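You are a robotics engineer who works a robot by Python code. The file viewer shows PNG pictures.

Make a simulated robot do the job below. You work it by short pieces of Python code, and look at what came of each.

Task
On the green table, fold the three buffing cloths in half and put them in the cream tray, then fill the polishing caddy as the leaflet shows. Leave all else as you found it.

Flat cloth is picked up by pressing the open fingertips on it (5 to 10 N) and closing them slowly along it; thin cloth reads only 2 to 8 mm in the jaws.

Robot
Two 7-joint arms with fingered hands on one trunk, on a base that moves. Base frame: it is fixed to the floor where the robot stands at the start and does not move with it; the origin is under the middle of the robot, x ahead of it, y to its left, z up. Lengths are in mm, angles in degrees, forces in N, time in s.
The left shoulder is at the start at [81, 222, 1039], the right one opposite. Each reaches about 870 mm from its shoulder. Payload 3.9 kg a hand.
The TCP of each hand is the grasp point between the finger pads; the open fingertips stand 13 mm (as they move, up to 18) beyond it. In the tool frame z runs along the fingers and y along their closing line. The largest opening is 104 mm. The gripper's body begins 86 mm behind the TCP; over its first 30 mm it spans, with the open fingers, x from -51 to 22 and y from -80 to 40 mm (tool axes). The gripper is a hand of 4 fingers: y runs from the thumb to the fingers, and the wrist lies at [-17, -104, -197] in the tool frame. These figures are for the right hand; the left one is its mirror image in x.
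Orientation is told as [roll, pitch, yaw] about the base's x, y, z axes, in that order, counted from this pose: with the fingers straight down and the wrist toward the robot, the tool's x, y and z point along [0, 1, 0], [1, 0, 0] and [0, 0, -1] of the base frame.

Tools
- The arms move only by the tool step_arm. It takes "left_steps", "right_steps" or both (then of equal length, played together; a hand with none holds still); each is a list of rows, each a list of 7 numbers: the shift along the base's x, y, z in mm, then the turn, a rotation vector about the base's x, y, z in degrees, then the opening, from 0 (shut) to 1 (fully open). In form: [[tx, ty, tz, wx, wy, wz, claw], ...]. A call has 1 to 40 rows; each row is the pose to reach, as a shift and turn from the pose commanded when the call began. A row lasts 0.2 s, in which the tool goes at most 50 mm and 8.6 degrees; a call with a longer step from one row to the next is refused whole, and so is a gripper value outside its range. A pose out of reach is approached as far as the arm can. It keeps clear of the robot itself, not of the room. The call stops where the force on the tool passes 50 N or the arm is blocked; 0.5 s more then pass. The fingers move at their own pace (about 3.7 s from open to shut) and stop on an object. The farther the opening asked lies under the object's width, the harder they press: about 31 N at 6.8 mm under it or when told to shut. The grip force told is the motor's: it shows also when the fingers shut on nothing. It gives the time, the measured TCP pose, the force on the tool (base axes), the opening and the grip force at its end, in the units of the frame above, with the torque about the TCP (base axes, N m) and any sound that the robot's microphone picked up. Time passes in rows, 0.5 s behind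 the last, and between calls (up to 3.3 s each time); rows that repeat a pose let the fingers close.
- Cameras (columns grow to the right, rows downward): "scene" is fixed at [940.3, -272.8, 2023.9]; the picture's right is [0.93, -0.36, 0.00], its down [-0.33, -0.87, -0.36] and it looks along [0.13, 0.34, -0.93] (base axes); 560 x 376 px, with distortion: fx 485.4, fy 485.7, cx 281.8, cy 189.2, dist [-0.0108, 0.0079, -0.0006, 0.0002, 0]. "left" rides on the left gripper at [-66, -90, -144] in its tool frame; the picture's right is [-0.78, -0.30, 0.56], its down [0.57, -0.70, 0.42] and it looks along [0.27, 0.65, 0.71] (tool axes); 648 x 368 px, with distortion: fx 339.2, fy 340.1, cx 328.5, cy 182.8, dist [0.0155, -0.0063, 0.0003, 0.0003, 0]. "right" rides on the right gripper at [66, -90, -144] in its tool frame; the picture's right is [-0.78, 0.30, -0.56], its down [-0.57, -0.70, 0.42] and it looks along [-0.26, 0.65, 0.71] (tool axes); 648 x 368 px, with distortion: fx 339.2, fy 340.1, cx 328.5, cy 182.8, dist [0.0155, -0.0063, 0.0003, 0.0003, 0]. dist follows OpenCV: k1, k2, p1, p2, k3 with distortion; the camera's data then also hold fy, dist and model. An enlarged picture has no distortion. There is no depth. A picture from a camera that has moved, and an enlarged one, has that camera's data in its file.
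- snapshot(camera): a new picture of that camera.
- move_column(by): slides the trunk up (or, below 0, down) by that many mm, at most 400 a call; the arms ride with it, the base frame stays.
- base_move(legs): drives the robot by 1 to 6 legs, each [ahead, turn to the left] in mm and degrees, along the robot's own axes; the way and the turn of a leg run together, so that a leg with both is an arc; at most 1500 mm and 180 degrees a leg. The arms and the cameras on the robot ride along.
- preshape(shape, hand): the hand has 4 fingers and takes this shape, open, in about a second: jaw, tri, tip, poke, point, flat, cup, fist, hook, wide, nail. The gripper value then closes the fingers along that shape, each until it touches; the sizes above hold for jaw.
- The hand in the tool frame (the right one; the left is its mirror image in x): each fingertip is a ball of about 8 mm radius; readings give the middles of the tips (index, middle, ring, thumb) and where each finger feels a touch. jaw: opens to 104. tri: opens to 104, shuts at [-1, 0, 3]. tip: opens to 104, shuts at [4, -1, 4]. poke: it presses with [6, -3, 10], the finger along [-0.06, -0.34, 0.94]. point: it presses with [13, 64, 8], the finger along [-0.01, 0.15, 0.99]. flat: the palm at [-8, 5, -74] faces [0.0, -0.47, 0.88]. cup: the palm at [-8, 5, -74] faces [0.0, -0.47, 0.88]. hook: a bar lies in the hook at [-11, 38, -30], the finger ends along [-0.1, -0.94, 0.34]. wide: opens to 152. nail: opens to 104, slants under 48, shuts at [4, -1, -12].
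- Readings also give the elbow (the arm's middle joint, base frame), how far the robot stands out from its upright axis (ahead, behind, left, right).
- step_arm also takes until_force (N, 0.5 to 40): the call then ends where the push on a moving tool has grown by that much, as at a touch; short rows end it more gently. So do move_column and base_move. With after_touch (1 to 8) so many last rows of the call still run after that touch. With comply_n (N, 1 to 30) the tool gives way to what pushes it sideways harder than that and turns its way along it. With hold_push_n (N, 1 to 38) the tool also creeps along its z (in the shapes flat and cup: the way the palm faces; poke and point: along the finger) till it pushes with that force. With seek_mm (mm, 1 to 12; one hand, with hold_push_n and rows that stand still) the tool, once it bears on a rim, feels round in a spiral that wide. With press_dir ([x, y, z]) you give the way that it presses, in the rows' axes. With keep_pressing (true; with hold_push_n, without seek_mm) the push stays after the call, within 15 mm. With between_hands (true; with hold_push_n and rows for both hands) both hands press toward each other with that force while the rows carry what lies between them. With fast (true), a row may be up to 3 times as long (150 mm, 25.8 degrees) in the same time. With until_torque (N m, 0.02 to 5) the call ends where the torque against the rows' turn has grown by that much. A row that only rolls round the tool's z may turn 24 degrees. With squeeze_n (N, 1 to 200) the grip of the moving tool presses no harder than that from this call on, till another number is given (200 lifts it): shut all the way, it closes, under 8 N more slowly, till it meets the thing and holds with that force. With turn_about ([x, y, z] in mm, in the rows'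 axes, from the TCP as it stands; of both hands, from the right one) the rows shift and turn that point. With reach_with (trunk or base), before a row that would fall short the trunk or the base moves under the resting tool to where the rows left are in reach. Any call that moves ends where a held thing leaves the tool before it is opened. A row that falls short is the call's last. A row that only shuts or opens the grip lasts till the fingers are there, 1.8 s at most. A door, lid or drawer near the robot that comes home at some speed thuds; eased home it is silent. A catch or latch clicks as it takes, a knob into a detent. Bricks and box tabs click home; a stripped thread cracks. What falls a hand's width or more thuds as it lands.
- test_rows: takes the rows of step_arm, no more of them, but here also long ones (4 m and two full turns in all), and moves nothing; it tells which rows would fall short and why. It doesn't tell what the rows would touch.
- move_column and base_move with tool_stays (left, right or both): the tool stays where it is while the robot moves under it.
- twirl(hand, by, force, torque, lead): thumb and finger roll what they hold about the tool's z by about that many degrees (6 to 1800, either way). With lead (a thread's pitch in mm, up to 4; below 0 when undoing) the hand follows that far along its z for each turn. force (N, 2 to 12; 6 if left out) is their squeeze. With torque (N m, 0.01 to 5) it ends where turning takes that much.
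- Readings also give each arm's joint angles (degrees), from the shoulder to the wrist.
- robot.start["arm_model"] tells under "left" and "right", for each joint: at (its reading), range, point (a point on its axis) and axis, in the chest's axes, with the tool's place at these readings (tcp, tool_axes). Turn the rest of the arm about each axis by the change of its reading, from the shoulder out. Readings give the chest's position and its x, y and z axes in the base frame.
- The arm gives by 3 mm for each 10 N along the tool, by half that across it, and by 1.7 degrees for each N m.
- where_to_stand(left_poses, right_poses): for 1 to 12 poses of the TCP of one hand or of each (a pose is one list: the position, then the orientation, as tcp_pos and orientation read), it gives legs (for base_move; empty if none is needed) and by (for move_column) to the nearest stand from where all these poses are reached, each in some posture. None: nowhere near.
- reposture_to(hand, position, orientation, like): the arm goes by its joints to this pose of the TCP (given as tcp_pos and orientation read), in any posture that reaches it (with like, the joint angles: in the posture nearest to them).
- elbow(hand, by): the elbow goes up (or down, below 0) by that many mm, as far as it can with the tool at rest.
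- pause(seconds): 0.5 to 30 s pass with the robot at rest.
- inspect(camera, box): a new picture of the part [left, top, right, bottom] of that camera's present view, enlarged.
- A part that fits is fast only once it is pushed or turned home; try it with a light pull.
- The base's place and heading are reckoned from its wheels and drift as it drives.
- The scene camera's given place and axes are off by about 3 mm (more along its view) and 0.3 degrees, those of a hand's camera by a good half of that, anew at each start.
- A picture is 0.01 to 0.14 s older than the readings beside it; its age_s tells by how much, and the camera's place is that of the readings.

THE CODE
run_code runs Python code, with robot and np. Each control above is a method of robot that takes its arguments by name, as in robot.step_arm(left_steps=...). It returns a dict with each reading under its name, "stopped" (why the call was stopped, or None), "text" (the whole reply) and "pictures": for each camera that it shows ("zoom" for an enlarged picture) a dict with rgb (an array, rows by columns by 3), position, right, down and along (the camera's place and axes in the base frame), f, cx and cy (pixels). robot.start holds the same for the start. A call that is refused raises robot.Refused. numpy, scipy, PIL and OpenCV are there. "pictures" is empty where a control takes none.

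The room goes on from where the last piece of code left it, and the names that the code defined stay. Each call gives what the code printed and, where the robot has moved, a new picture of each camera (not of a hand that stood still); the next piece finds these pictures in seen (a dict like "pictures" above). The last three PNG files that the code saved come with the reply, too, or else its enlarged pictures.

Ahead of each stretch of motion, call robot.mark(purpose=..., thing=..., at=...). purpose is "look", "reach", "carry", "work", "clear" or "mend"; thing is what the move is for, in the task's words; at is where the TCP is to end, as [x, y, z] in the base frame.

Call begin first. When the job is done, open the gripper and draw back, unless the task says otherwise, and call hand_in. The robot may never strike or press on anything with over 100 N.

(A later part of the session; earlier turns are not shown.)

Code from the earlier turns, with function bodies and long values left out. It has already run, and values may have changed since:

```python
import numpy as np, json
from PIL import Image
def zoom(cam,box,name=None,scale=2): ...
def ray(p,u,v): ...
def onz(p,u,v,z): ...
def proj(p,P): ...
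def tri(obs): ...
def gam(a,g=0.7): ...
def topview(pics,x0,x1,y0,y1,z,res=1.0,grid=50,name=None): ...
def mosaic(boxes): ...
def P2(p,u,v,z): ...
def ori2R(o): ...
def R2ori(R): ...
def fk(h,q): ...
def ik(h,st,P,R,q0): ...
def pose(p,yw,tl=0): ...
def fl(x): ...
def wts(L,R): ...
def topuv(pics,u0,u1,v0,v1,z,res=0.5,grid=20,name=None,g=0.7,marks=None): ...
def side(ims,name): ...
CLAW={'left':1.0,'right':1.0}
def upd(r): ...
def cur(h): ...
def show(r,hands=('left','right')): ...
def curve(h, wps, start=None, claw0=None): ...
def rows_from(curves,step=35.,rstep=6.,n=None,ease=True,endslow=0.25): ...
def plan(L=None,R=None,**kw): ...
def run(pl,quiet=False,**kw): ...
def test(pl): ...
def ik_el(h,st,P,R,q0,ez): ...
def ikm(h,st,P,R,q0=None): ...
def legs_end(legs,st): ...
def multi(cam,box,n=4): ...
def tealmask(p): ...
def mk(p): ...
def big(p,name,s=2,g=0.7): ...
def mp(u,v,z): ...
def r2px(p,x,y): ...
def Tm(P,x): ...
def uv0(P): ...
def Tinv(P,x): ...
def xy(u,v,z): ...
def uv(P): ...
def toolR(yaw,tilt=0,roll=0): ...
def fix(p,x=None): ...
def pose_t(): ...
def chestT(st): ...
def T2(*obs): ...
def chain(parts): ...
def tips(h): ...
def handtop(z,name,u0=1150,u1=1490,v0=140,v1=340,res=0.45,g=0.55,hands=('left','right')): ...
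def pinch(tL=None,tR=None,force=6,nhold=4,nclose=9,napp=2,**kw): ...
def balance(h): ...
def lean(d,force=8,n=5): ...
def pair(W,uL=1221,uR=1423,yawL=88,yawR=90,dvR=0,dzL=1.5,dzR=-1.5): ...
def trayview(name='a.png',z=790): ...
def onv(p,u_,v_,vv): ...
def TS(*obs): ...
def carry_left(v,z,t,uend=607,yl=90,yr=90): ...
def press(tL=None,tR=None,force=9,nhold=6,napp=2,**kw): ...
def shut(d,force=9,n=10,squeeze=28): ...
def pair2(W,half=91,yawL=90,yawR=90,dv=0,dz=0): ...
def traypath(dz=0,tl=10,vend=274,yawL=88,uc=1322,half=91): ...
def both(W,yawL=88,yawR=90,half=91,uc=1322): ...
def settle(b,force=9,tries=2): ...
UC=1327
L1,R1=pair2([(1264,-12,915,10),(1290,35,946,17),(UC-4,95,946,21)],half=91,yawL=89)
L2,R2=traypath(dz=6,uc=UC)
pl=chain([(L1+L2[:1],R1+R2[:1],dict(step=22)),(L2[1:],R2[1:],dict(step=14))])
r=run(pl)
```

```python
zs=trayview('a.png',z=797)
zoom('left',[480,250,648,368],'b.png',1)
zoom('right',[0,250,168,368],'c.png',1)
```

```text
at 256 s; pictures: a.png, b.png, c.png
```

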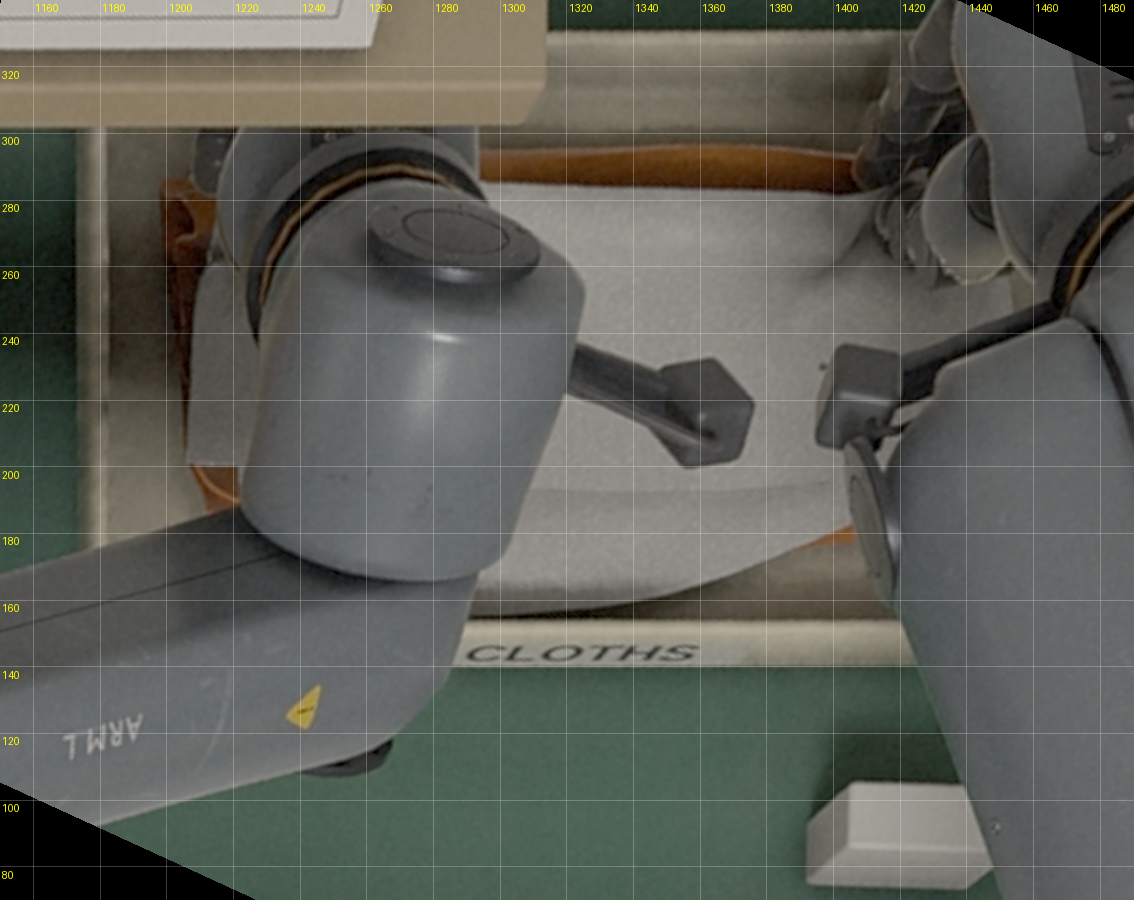

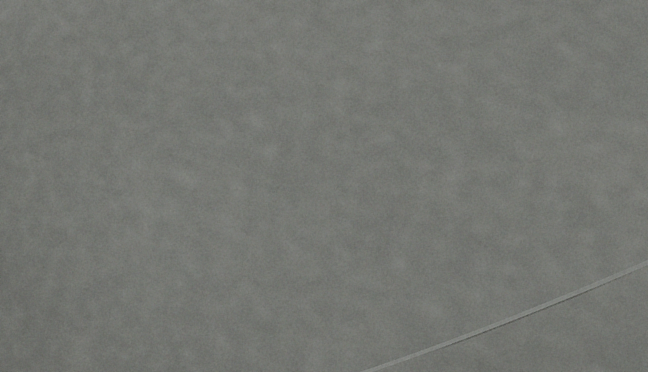

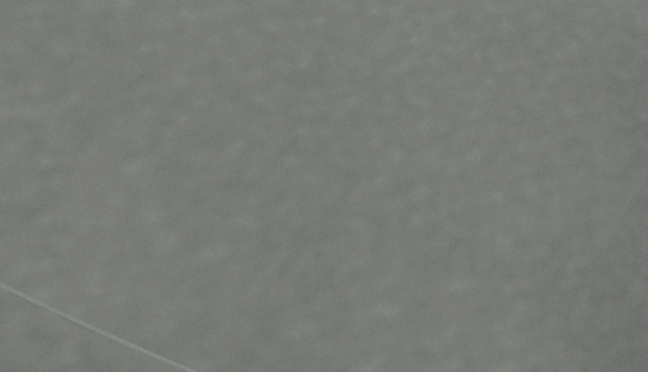

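```python
dz=6
A=both([(274,810+dz,10,.1),(274,812+dz,10,.28)],uc=UC)
B=both([(281,824+dz,13,.28),(279,852+dz,18,.3),(200,884,18,.4),(120,905,16,.42)],uc=UC)
pl=chain([(A[0],A[1],dict(n=6)),(B[0],B[1],dict(step=22))])
t=test(pl)
robot.mark(purpose='clear',thing='white buffing cloth',at=fl(B[1][-1][0]))
r=run(pl)
ps=handtop(797,'c.png')
```

```text
18 rows: every row is in reach
left fingertips at the last pose, as now bent (base frame): [[1267.0, 222.0, 905.0], [1249.0, 220.0, 905.0], [1230.0, 213.0, 907.0], [1262.0, 208.0, 905.0]]
right fingertips at the last pose, as now bent (base frame): [[1435.0, 225.0, 901.0], [1453.0, 227.0, 906.0], [1474.0, 198.0, 965.0], [1443.0, 211.0, 901.0]]
t 260.2 stopped None
left uv [1235.6  119.7  906.1] ori [0.1, -15.7, 90.9] F [-0.3, -0.7, -0.2] w 42.2 g 0.1 q [97, 8, -97, 88, 44, -85, 118] elb [877.0, -11.0, 1165.0]
right uv [1417.7  120.2  904.4] ori [0.5, -15.9, 92.8] F [0.1, -0.7, -0.1] w 42.7 g 0.0 q [-1, 96, -21, 118, 41, -23, 54] elb [1478.0, -371.0, 1155.0]
   left joints allow a turn about the tool's z of [80.0, -40.0]
   right joints allow a turn about the tool's z of [30.0, -10.0]
at 260 s; pictures: scene, right, left, c.png
```

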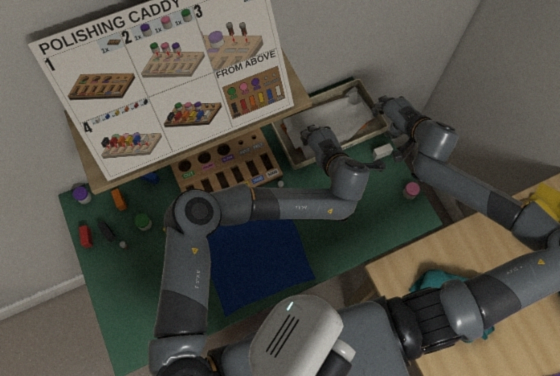

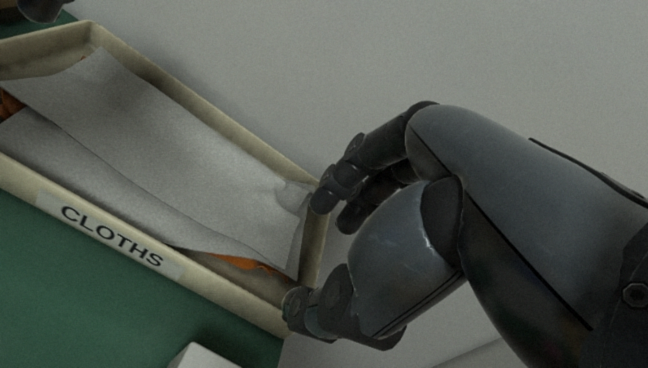

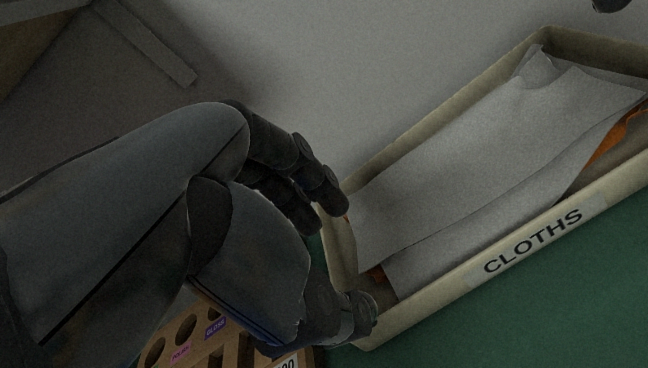

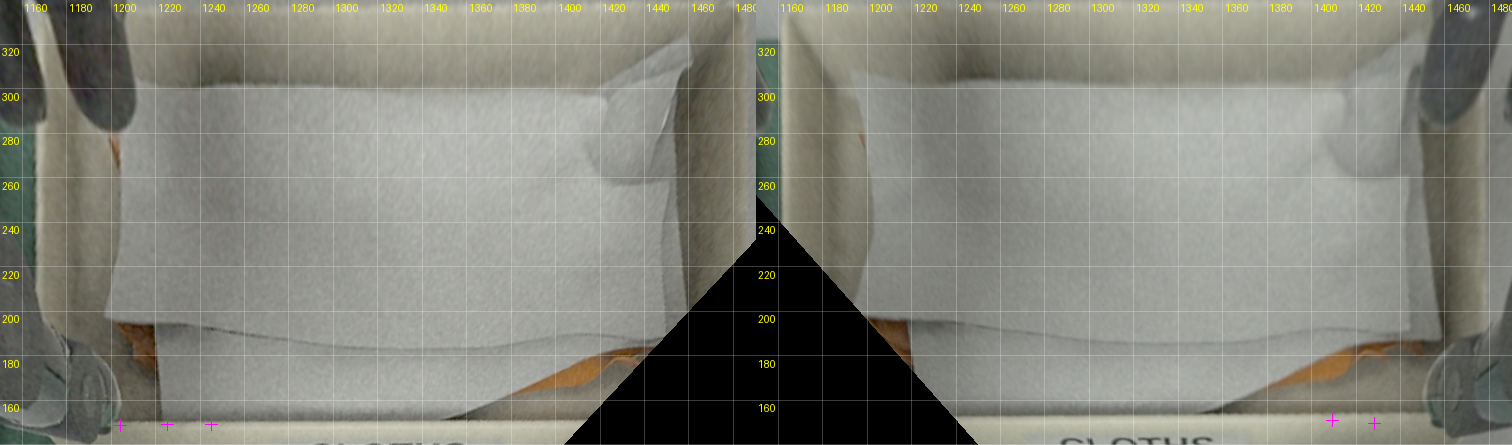

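```python
zs=trayview('a.png',z=795)
zl=multi('left',[330,10,648,330],2); zr=multi('right',[0,10,330,330],2)
Image.fromarray(gam(zl['rgb'],0.6)).resize((1100,1100*zl['rgb'].shape[0]//zl['rgb'].shape[1]),Image.LANCZOS).save('b.png')
Image.fromarray(gam(zr['rgb'],0.6)).resize((1100,1100*zr['rgb'].shape[0]//zr['rgb'].shape[1]),Image.LANCZOS).save('c.png')
```

```text
at 260 s; pictures: a.png, b.png, c.png
```

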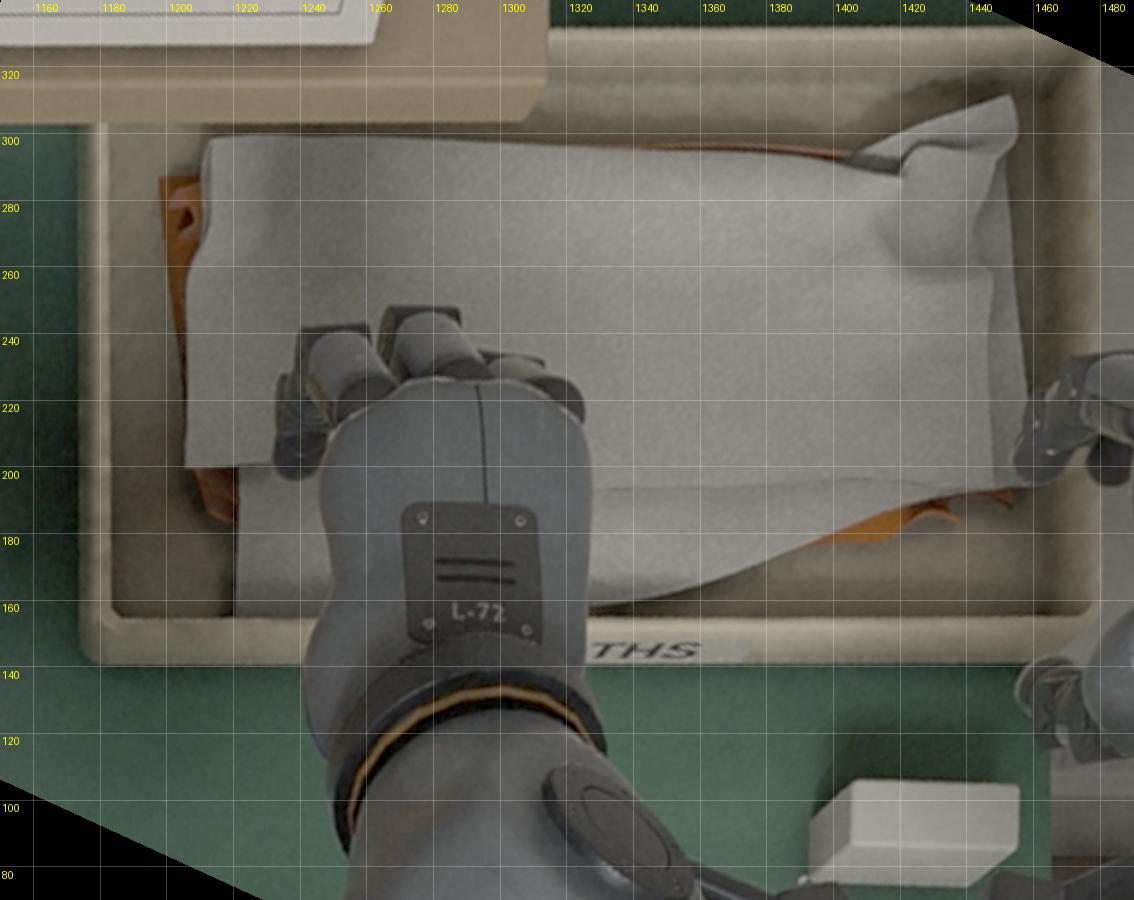

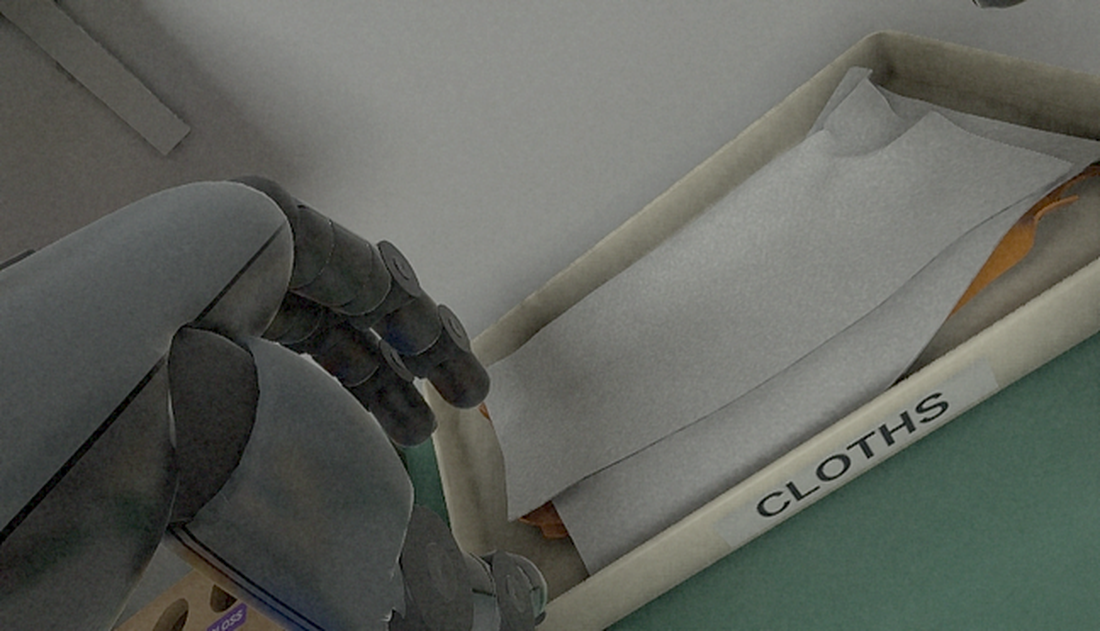

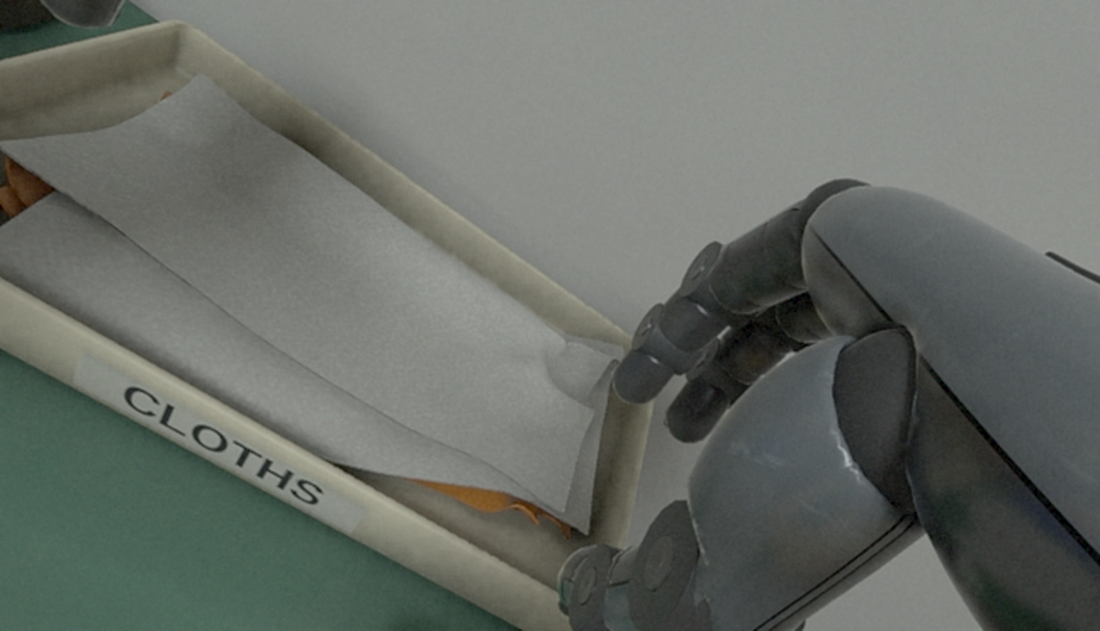

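```python
robot.mark(purpose='mend',thing='white buffing cloth',at=fl(xy(1222,208,810)))
r=upd(robot.preshape(shape='poke',hand='left')); print(r['text'][:1500])
```

```text
clock: 261.8
left_tcp_pos: [1259.8, 209.9, 906.0]
left_orientation: [0.2, -15.7, 90.8]
left_wrist_force: [-0.2, -0.8, -0.2]
left_torque: [0.08, -0.03, -0.02]
left_gripper_width: 0.0
left_grasp_force: 0.0
left_shape: poke
left_fingertips: [[-5.4, -5.0, 1.2], [10.9, -3.2, -41.4], [30.0, -7.0, -48.1], [-18.4, 1.2, -33.8]]
left_joint angles: [96.8, 7.6, -97.0, 88.1, 43.9, -85.1, 117.6]
left_elbow: [908.2, 61.1, 1165.0]
right_tcp_pos: [1441.8, 219.9, 904.5]
right_orientation: [0.5, -15.9, 92.8]
right_wrist_force: [0.2, -0.9, -0.1]
right_torque: [0.11, 0.0, -0.01]
right_gripper_width: 42.7
right_grasp_force: 0.1
right_shape: tri
right_fingertips: [[8.5, 30.4, 4.2], [-10.8, 28.9, 4.8], [-29.5, -7.4, -54.0], [0.2, -29.8, 2.6]]
right_joint angles: [-0.6, 95.5, -21.2, 118.0, 41.3, -22.8, 53.5]
right_elbow: [1527.0, -268.1, 1155.0]
trunk travel left (down, up): [-591.0, 349.0]
robot x, y, heading: [1008.2, -320.0, 84.8]
stands out: [630.0, 240.0, 290.0, 580.0]
chest position: [1008.4, -318.2, 1138.1]
chest axes: [[0.09, 0.9959, -0.0001], [-0.9959, 0.09, 0.0002], [0.0002, 0.0001, 1.0]]
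at 262 s; pictures: scene, left
```

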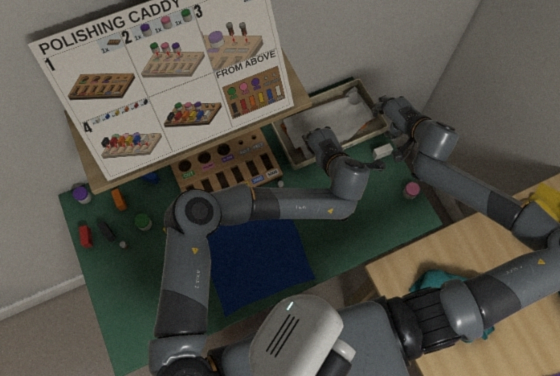

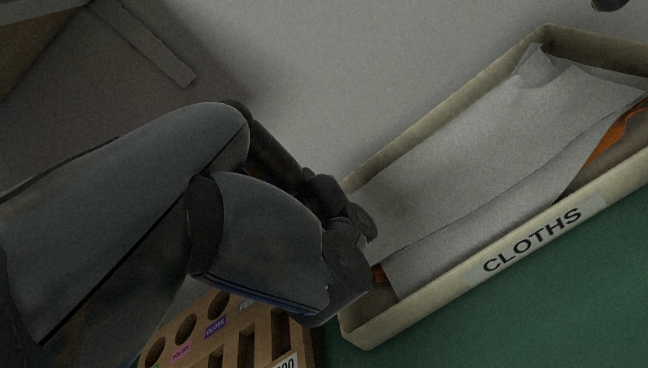

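```python
CLAW['left']=1.0
TIPP=np.array([-5.4,-5.0,1.2])
def tipPose(u,v,z,tilt=8,yaw=88,c=1.0):
    Rm=toolR(yaw,tilt); return (xy(u,v,z)-Rm@TIPP,Rm,c)
L=[tipPose(1228,185,865,11),tipPose(1226,206,832),tipPose(1226,207,816)]
pl=plan(L,None,step=25); t=test(pl)
r=run(pl)
p0=cur('left')[0]
pl={'left_steps':[fl([0,0,-1.5*i,0,0,0,1]) for i in range(1,12)]}
r=run(pl,until_force=1.0)
print(tips('left'))
zl=zoom('left',[260,130,560,360],'b.png',2)
```

```text
8 rows: every row is in reach
left fingertips at the last pose, as now bent (base frame): [[1246.0, 296.0, 816.0], [1229.0, 292.0, 858.0], [1210.0, 287.0, 864.0], [1258.0, 298.0, 852.0]]
t 263.9 stopped None
left uv [1221.2  211.9  817.4] ori [0.0, -7.9, 91.0] F [-0.2, -0.5, 0.0] w 0.0 g 0.1 q [87, 3, -101, 64, 46, -66, 106] elb [881.0, -17.0, 1110.0]
   left joints allow a turn about the tool's z of [60.0, -20.0]
t 266.4 stopped None
left uv [1220.7  212.7  801.4] ori [0.0, -8.0, 91.0] F [-0.2, -0.3, 0.2] w 0.0 g 0.1 q [86, 2, -102, 61, 45, -65, 106] elb [885.0, -21.0, 1099.0]
   left joints allow a turn about the tool's z of [60.0, -20.0]
[[1227.7  212.8  798.6]
 [1209.5  202.7  845.6]
 [1190.4  198.7  853.6]
 [1226.7  203.   840.3]]
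at 266 s; pictures: scene, left, b.png
```

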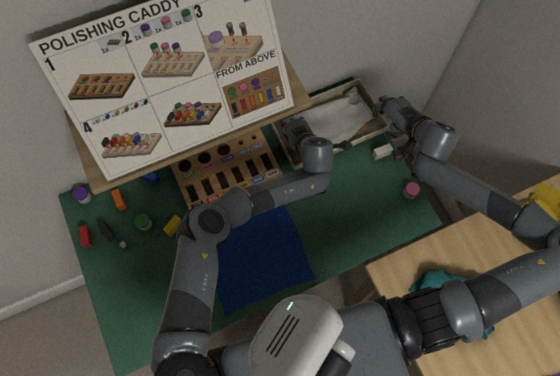

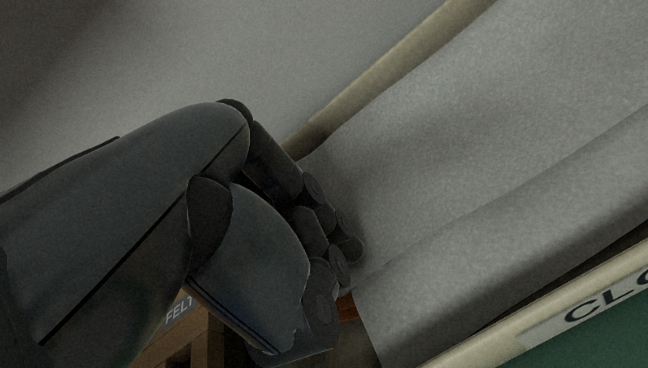

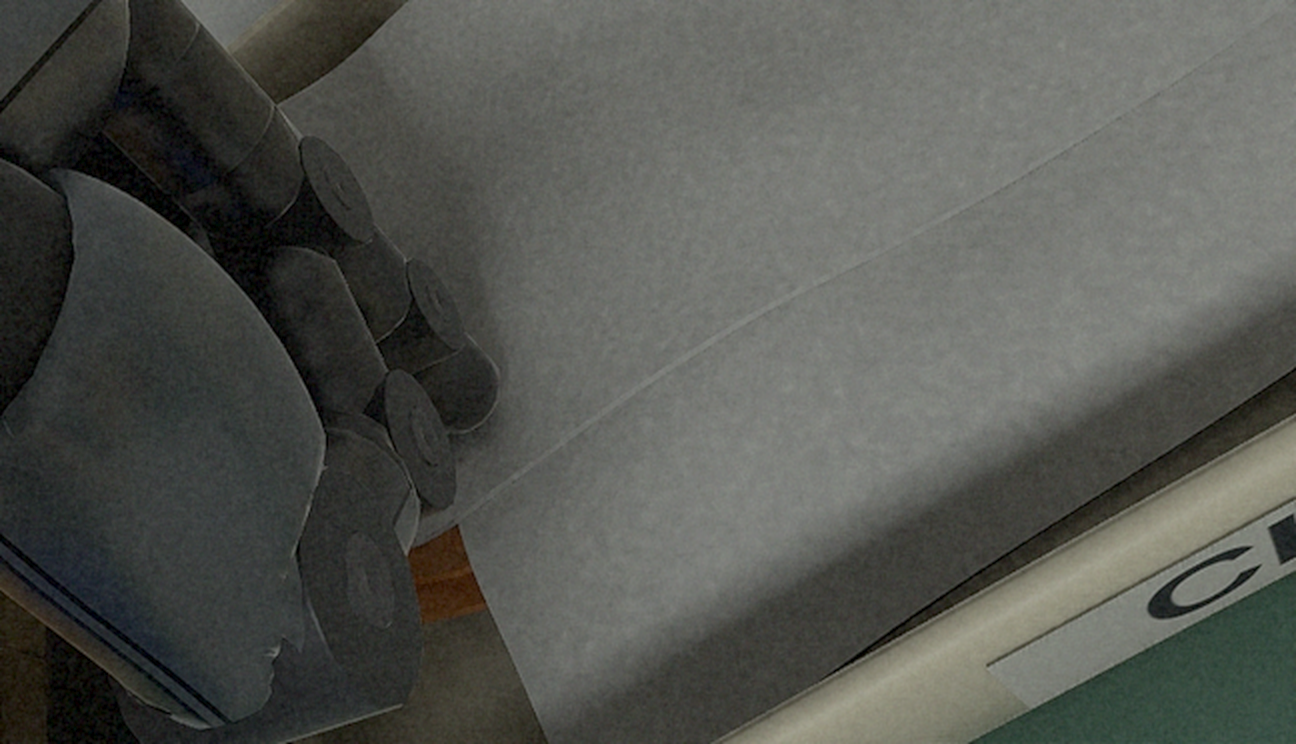

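```python
pa=robot.snapshot(camera='left')['pictures']['left']; pra=robot.snapshot(camera='right')['pictures']['right']
robot.mark(purpose='mend',thing='white buffing cloth',at=fl(xy(1227,199,801)))
d=xy(1227,199,801)-xy(1220.7,212.7,801)
pl={'left_steps':[fl([0,0,-0.6,0,0,0,1])]+[fl([d[0]*f,d[1]*f,-0.6,0,0,0,1]) for f in (.15,.4,.65,.88,1)]}
r=run(pl)
pb=robot.snapshot(camera='left')['pictures']['left']; prb=robot.snapshot(camera='right')['pictures']['right']
side([topuv([fix(p)],1190,1400,130,310,793,0.3,10,g=.55) for p in (pa,pb)],'a.png')
side([topuv([fix(p)],1190,1480,130,330,793,0.42,20,g=.55) for p in (pra,prb)],'b.png')
print(tips('left')[0])
```

```text
t 268.1 stopped None
left uv [1226.9  198.2  800.3] ori [0.0, -8.0, 91.1] F [-0.2, 0.1, 0.9] w 0.0 g 0.1 q [87, 1, -103, 63, 46, -66, 108] elb [888.0, -22.0, 1102.0]
   left joints allow a turn about the tool's z of [60.0, -20.0]
[1233.9  198.4  797.5]
at 268 s; pictures: scene, left, a.png, b.png
```

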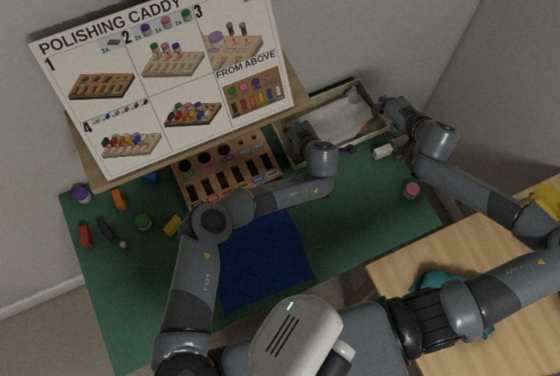

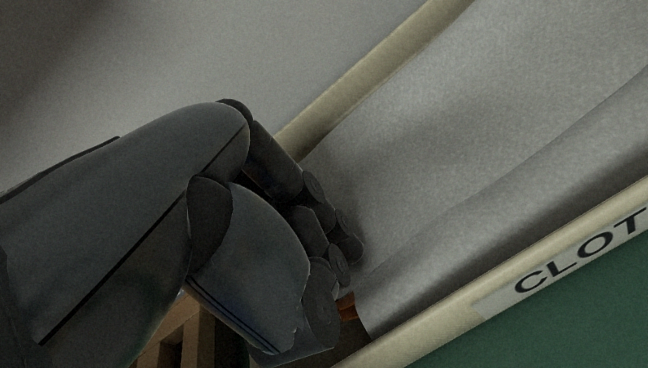

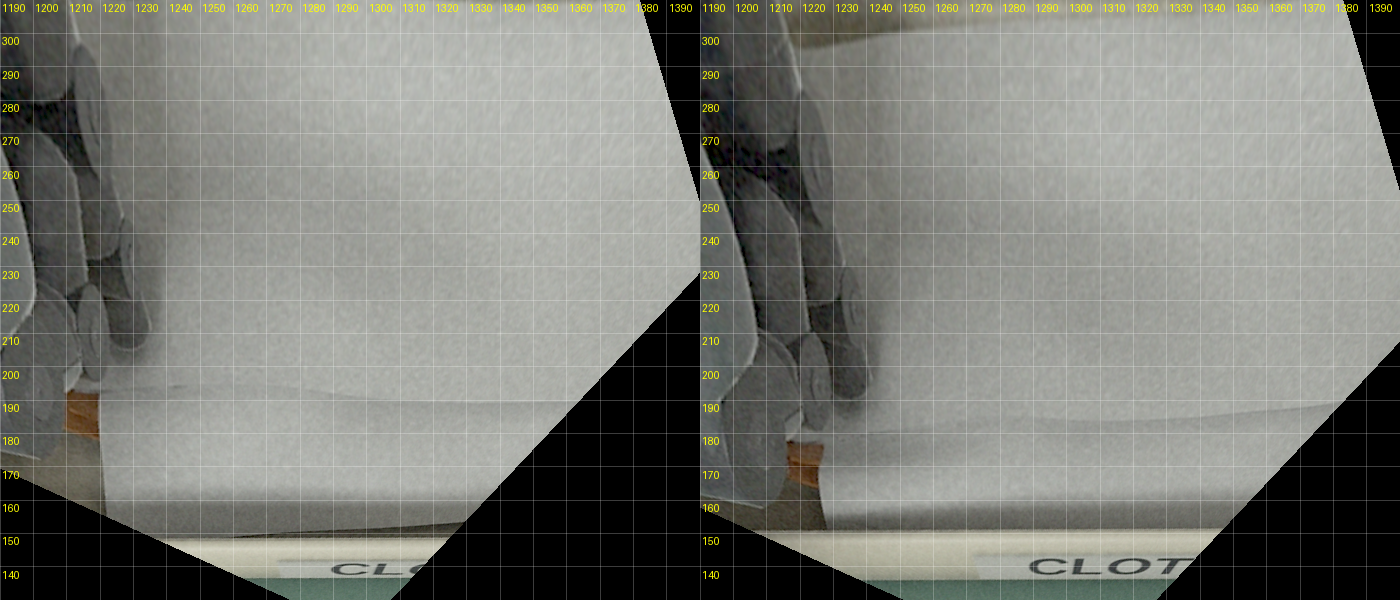

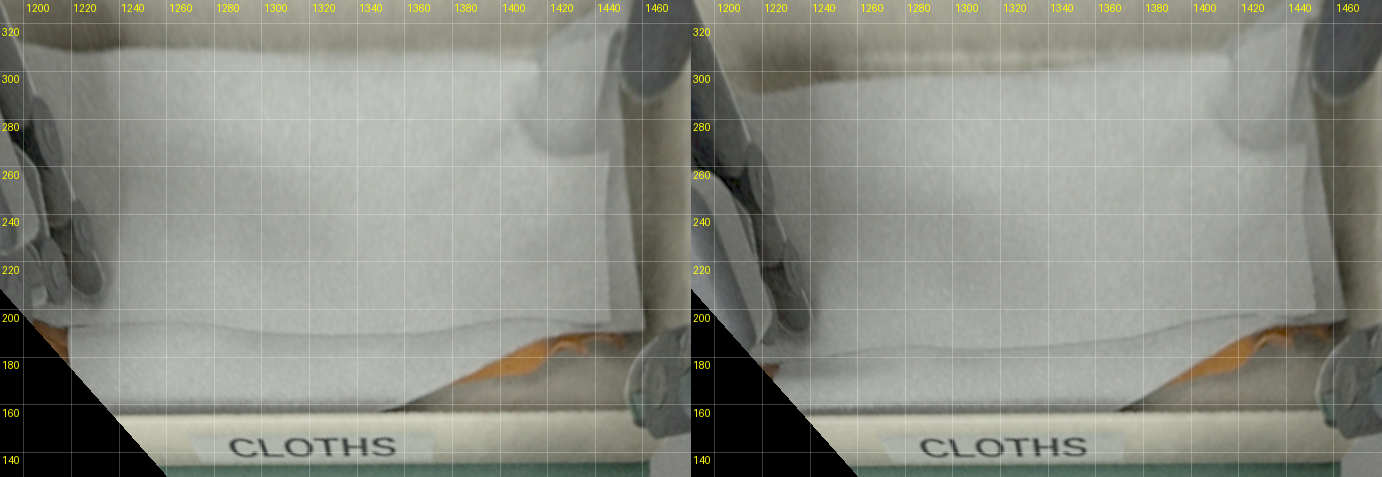

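```python
zs=trayview('a.png',z=795)
zl=multi('left',[300,150,560,368],2)
Image.fromarray(gam(zl['rgb'],0.55)).resize((1100,1100*zl['rgb'].shape[0]//zl['rgb'].shape[1]),Image.LANCZOS).save('b.png')
zr=multi('right',[0,10,330,330],2)
Image.fromarray(gam(zr['rgb'],0.6)).resize((1100,1100*zr['rgb'].shape[0]//zr['rgb'].shape[1]),Image.LANCZOS).save('c.png')
```

```text
at 268 s; pictures: a.png, b.png, c.png
```

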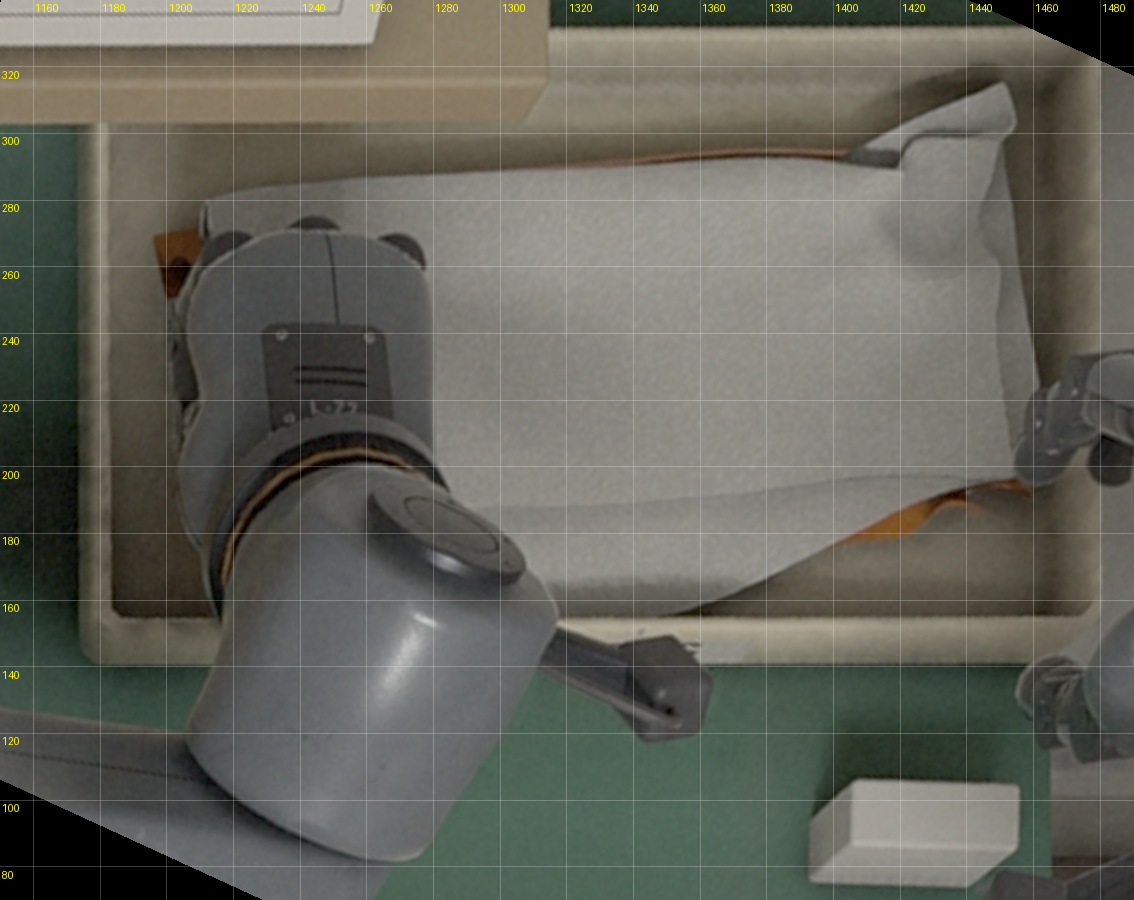

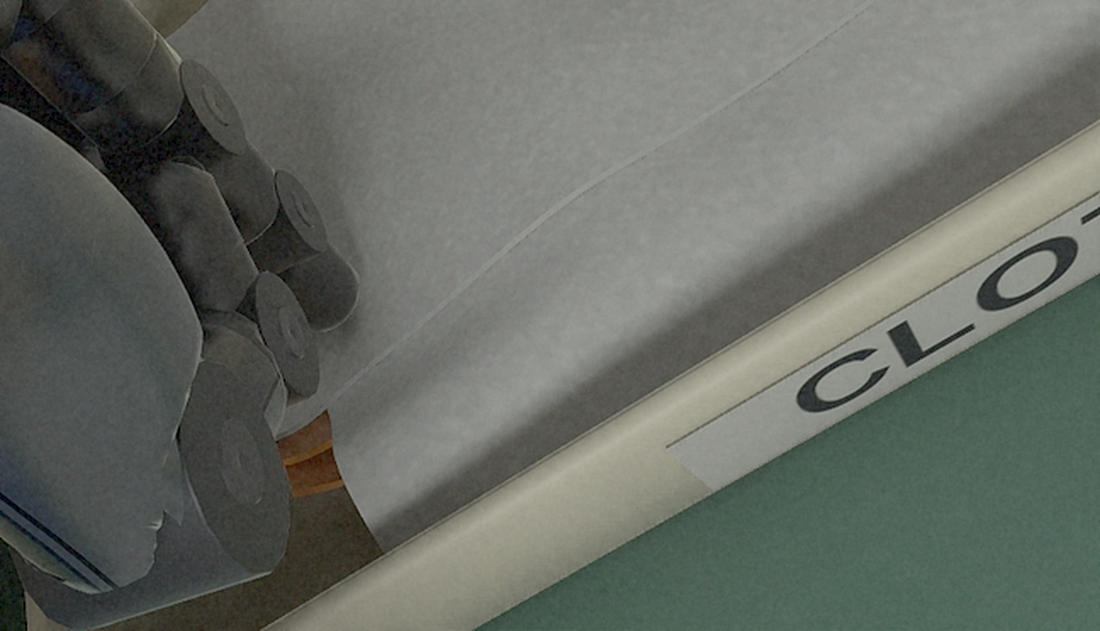

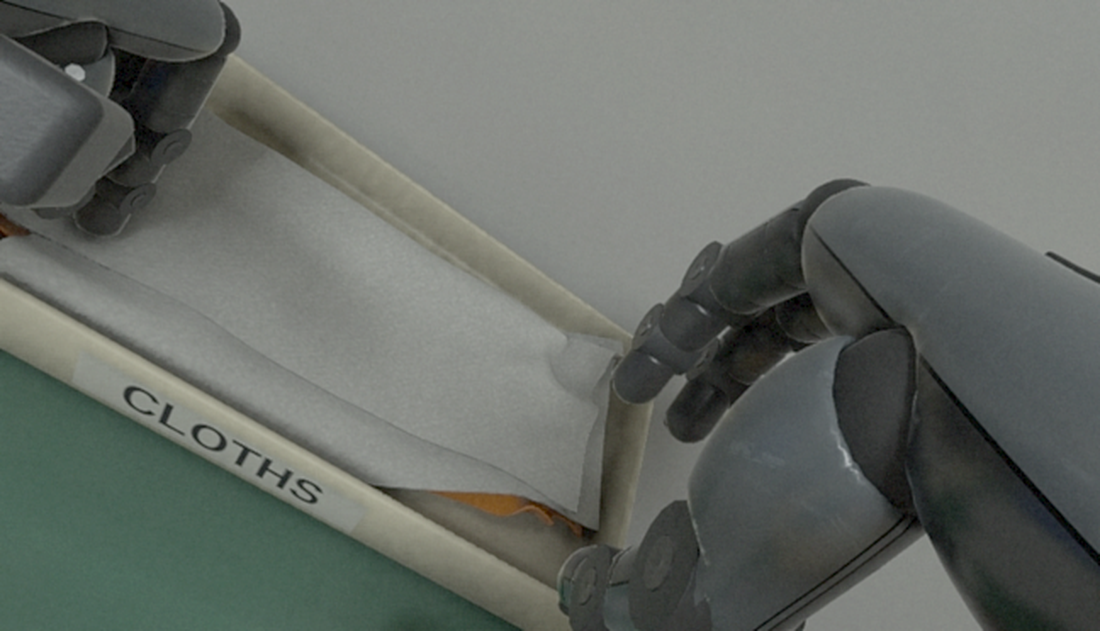

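```python
def tcpw(u,v,z,tilt=8,c=1.0): return (xy(u,v,z),toolR(88,tilt),c)
robot.mark(purpose='mend',thing='white buffing cloth',at=fl(xy(1281,181,800)))
pl=chain([([tcpw(1229,198,813),tcpw(1255,201,819),tcpw(1278,203,813),tcpw(1279,203,800.5)],None,dict(step=14)),
          ([tcpw(1281,181,800.3)],None,dict(n=6))])
t=test(pl)
r=run(pl)
pb=robot.snapshot(camera='left')['pictures']['left']; prb=robot.snapshot(camera='right')['pictures']['right']
zs=trayview('a.png',z=795)
side([topuv([fix(pb)],1190,1480,120,330,793,0.42,20,g=.55),topuv([fix(prb)],1190,1480,120,330,793,0.42,20,g=.55)],'b.png')
print(tips('left')[0])
```

```text
14 rows: left hand would fall short: row 6, 7, 8, 9, 10, 11, 12, 13 (row 6: the arm would meet the robot's body; short by 4.0 mm and 0.0 degrees; the last pose is in reach with the trunk moved by -50.0 mm; with reach_with the robot looks for a place from which the rows are in reach)
left fingertips at the last pose, as now bent (base frame): [[1309.0, 274.0, 798.0], [1291.0, 263.0, 845.0], [1272.0, 258.0, 853.0], [1309.0, 264.0, 840.0]]
t 269.8 stopped None
left uv [1274.3  202.6  815. ] ori [0.1, -7.9, 91.0] F [-0.1, -0.6, -0.2] w 0.0 g 0.0 q [87, -12, -101, 42, 51, -64, 99] elb [942.0, -62.0, 1089.0]
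   left hand out of reach, approached as far as the arm can row 6 (row 6: the arm would meet the robot's body; short by 4.0 mm and 0.0 degrees)
   left joints allow a turn about the tool's z of [60.0, 0.0]
[1281.3  202.7  812.2]
at 270 s; pictures: scene, left, a.png, b.png
```

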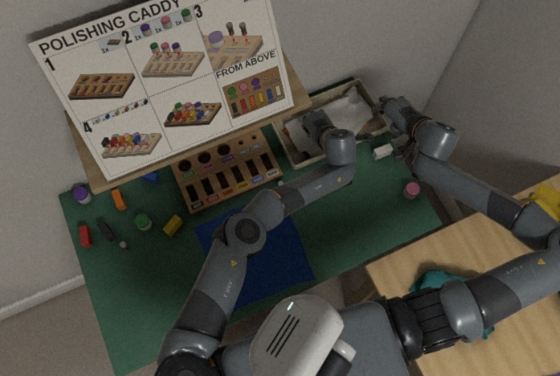

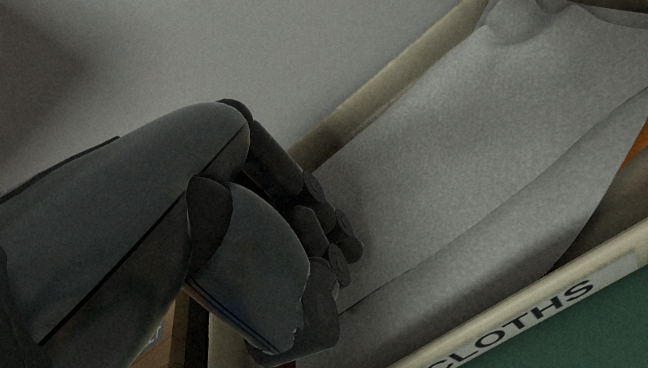

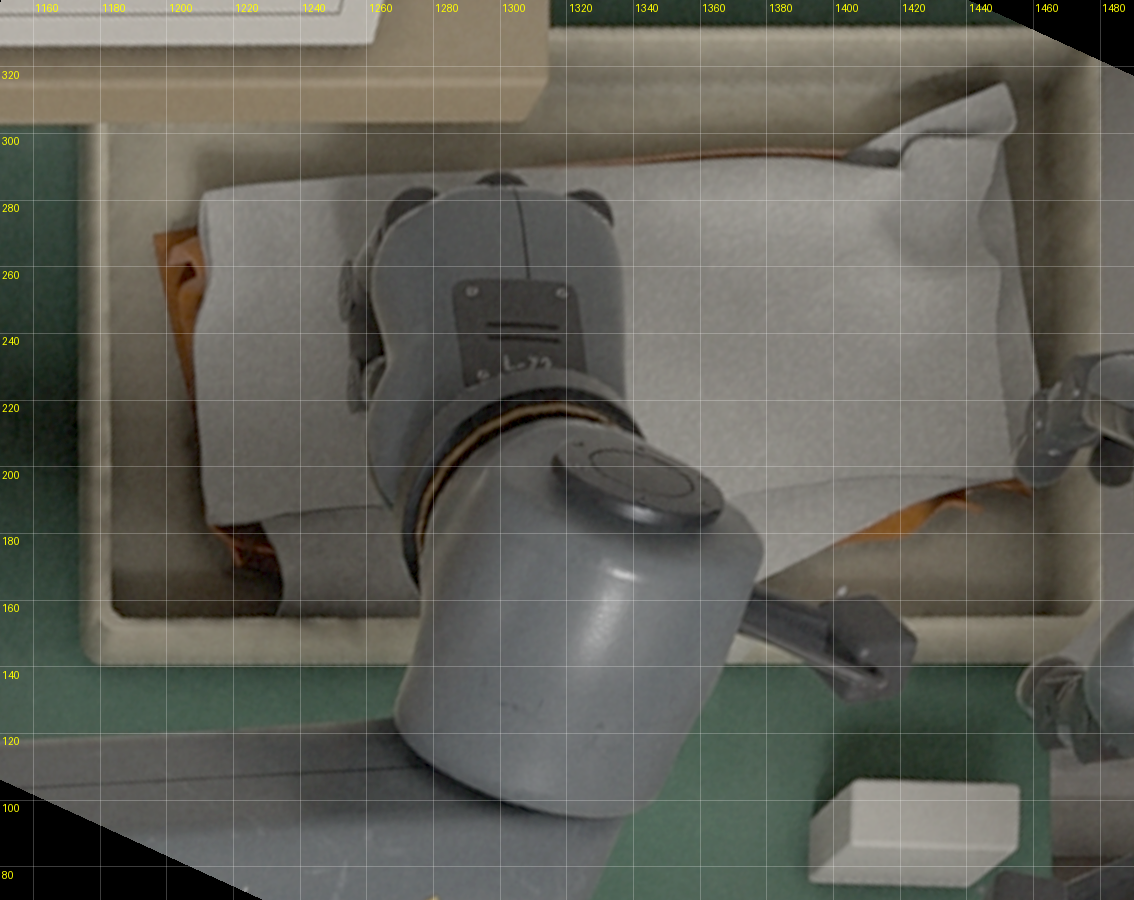

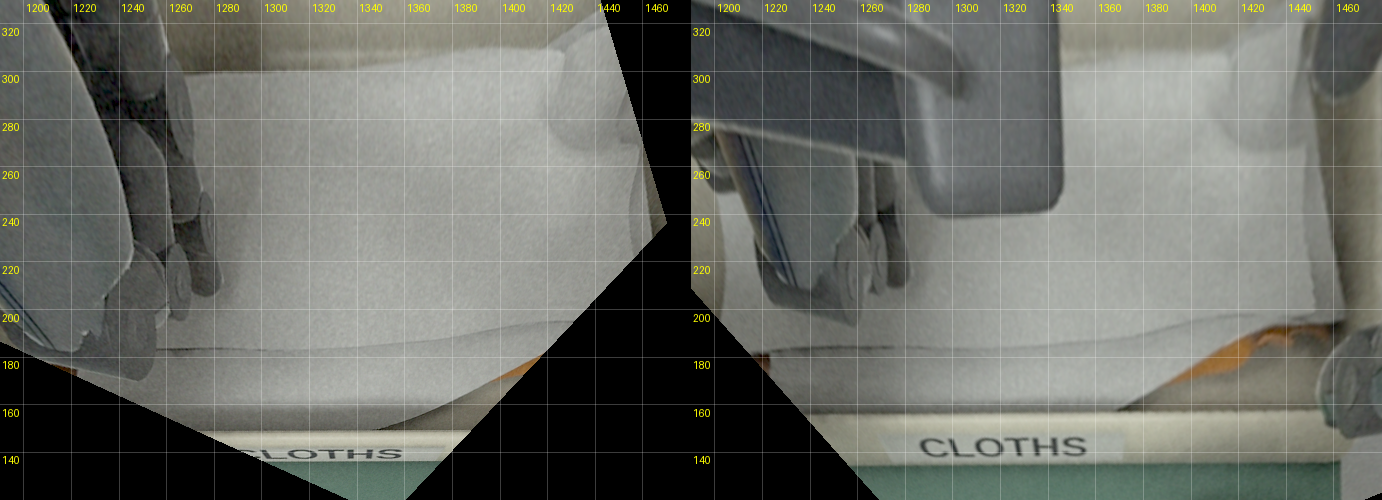

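```python
def ok(pl,**kw):
    r=robot.test_rows(**pl); txt=r['text'].split('\n')[0]; return ('every row is in reach' in txt),txt
for yaw,uu,tl in [(88,1266,8),(84,1272,8),(80,1276,8),(88,1260,8),(84,1268,11)]:
    f=lambda u,v,z:(xy(u,v,z),toolR(yaw,tl),1.0)
    pl=chain([([f(uu,203,808),f(uu,203,800.5)],None,dict(n=3)),([f(uu+1,181,800.3)],None,dict(n=6))])
    print(yaw,uu,tl,ok(pl))
```

```text
88 1266 8 (True, 'every row is in reach')
84 1272 8 (True, 'every row is in reach')
80 1276 8 (True, 'every row is in reach')
88 1260 8 (True, 'every row is in reach')
84 1268 11 (True, 'every row is in reach')
at 270 s; pictures: scene
```

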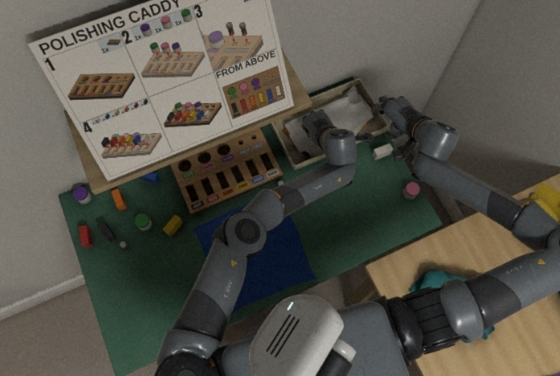

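```python
f=lambda u,v,z:(xy(u,v,z),toolR(82,8),1.0)
pl=chain([([f(1274,203,808),f(1274,203,800.3)],None,dict(n=4)),([f(1275,183,800.0)],None,dict(n=6))])
o=ok(pl); print(o)
if o[0]:
    r=run(pl)
    pb=robot.snapshot(camera='left')['pictures']['left']; prb=robot.snapshot(camera='right')['pictures']['right']
    zs=trayview('a.png',z=795)
    side([topuv([fix(pb)],1190,1480,120,330,793,0.42,20,g=.55),topuv([fix(prb)],1190,1480,120,330,793,0.42,20,g=.55)],'b.png')
    print(tips('left')[0])
```

```text
(True, 'every row is in reach')
t 272.1 stopped None
left uv [1274.7  183.6  800.1] ori [0.2, -8.1, 85.0] F [0.3, 0.2, 0.7] w 0.0 g 0.1 q [87, -8, -103, 53, 48, -61, 102] elb [924.0, -46.0, 1093.0]
   left joints allow a turn about the tool's z of [60.0, -10.0]
[1281.7  183.1  797.3]
at 272 s; pictures: scene, left, a.png, b.png
```

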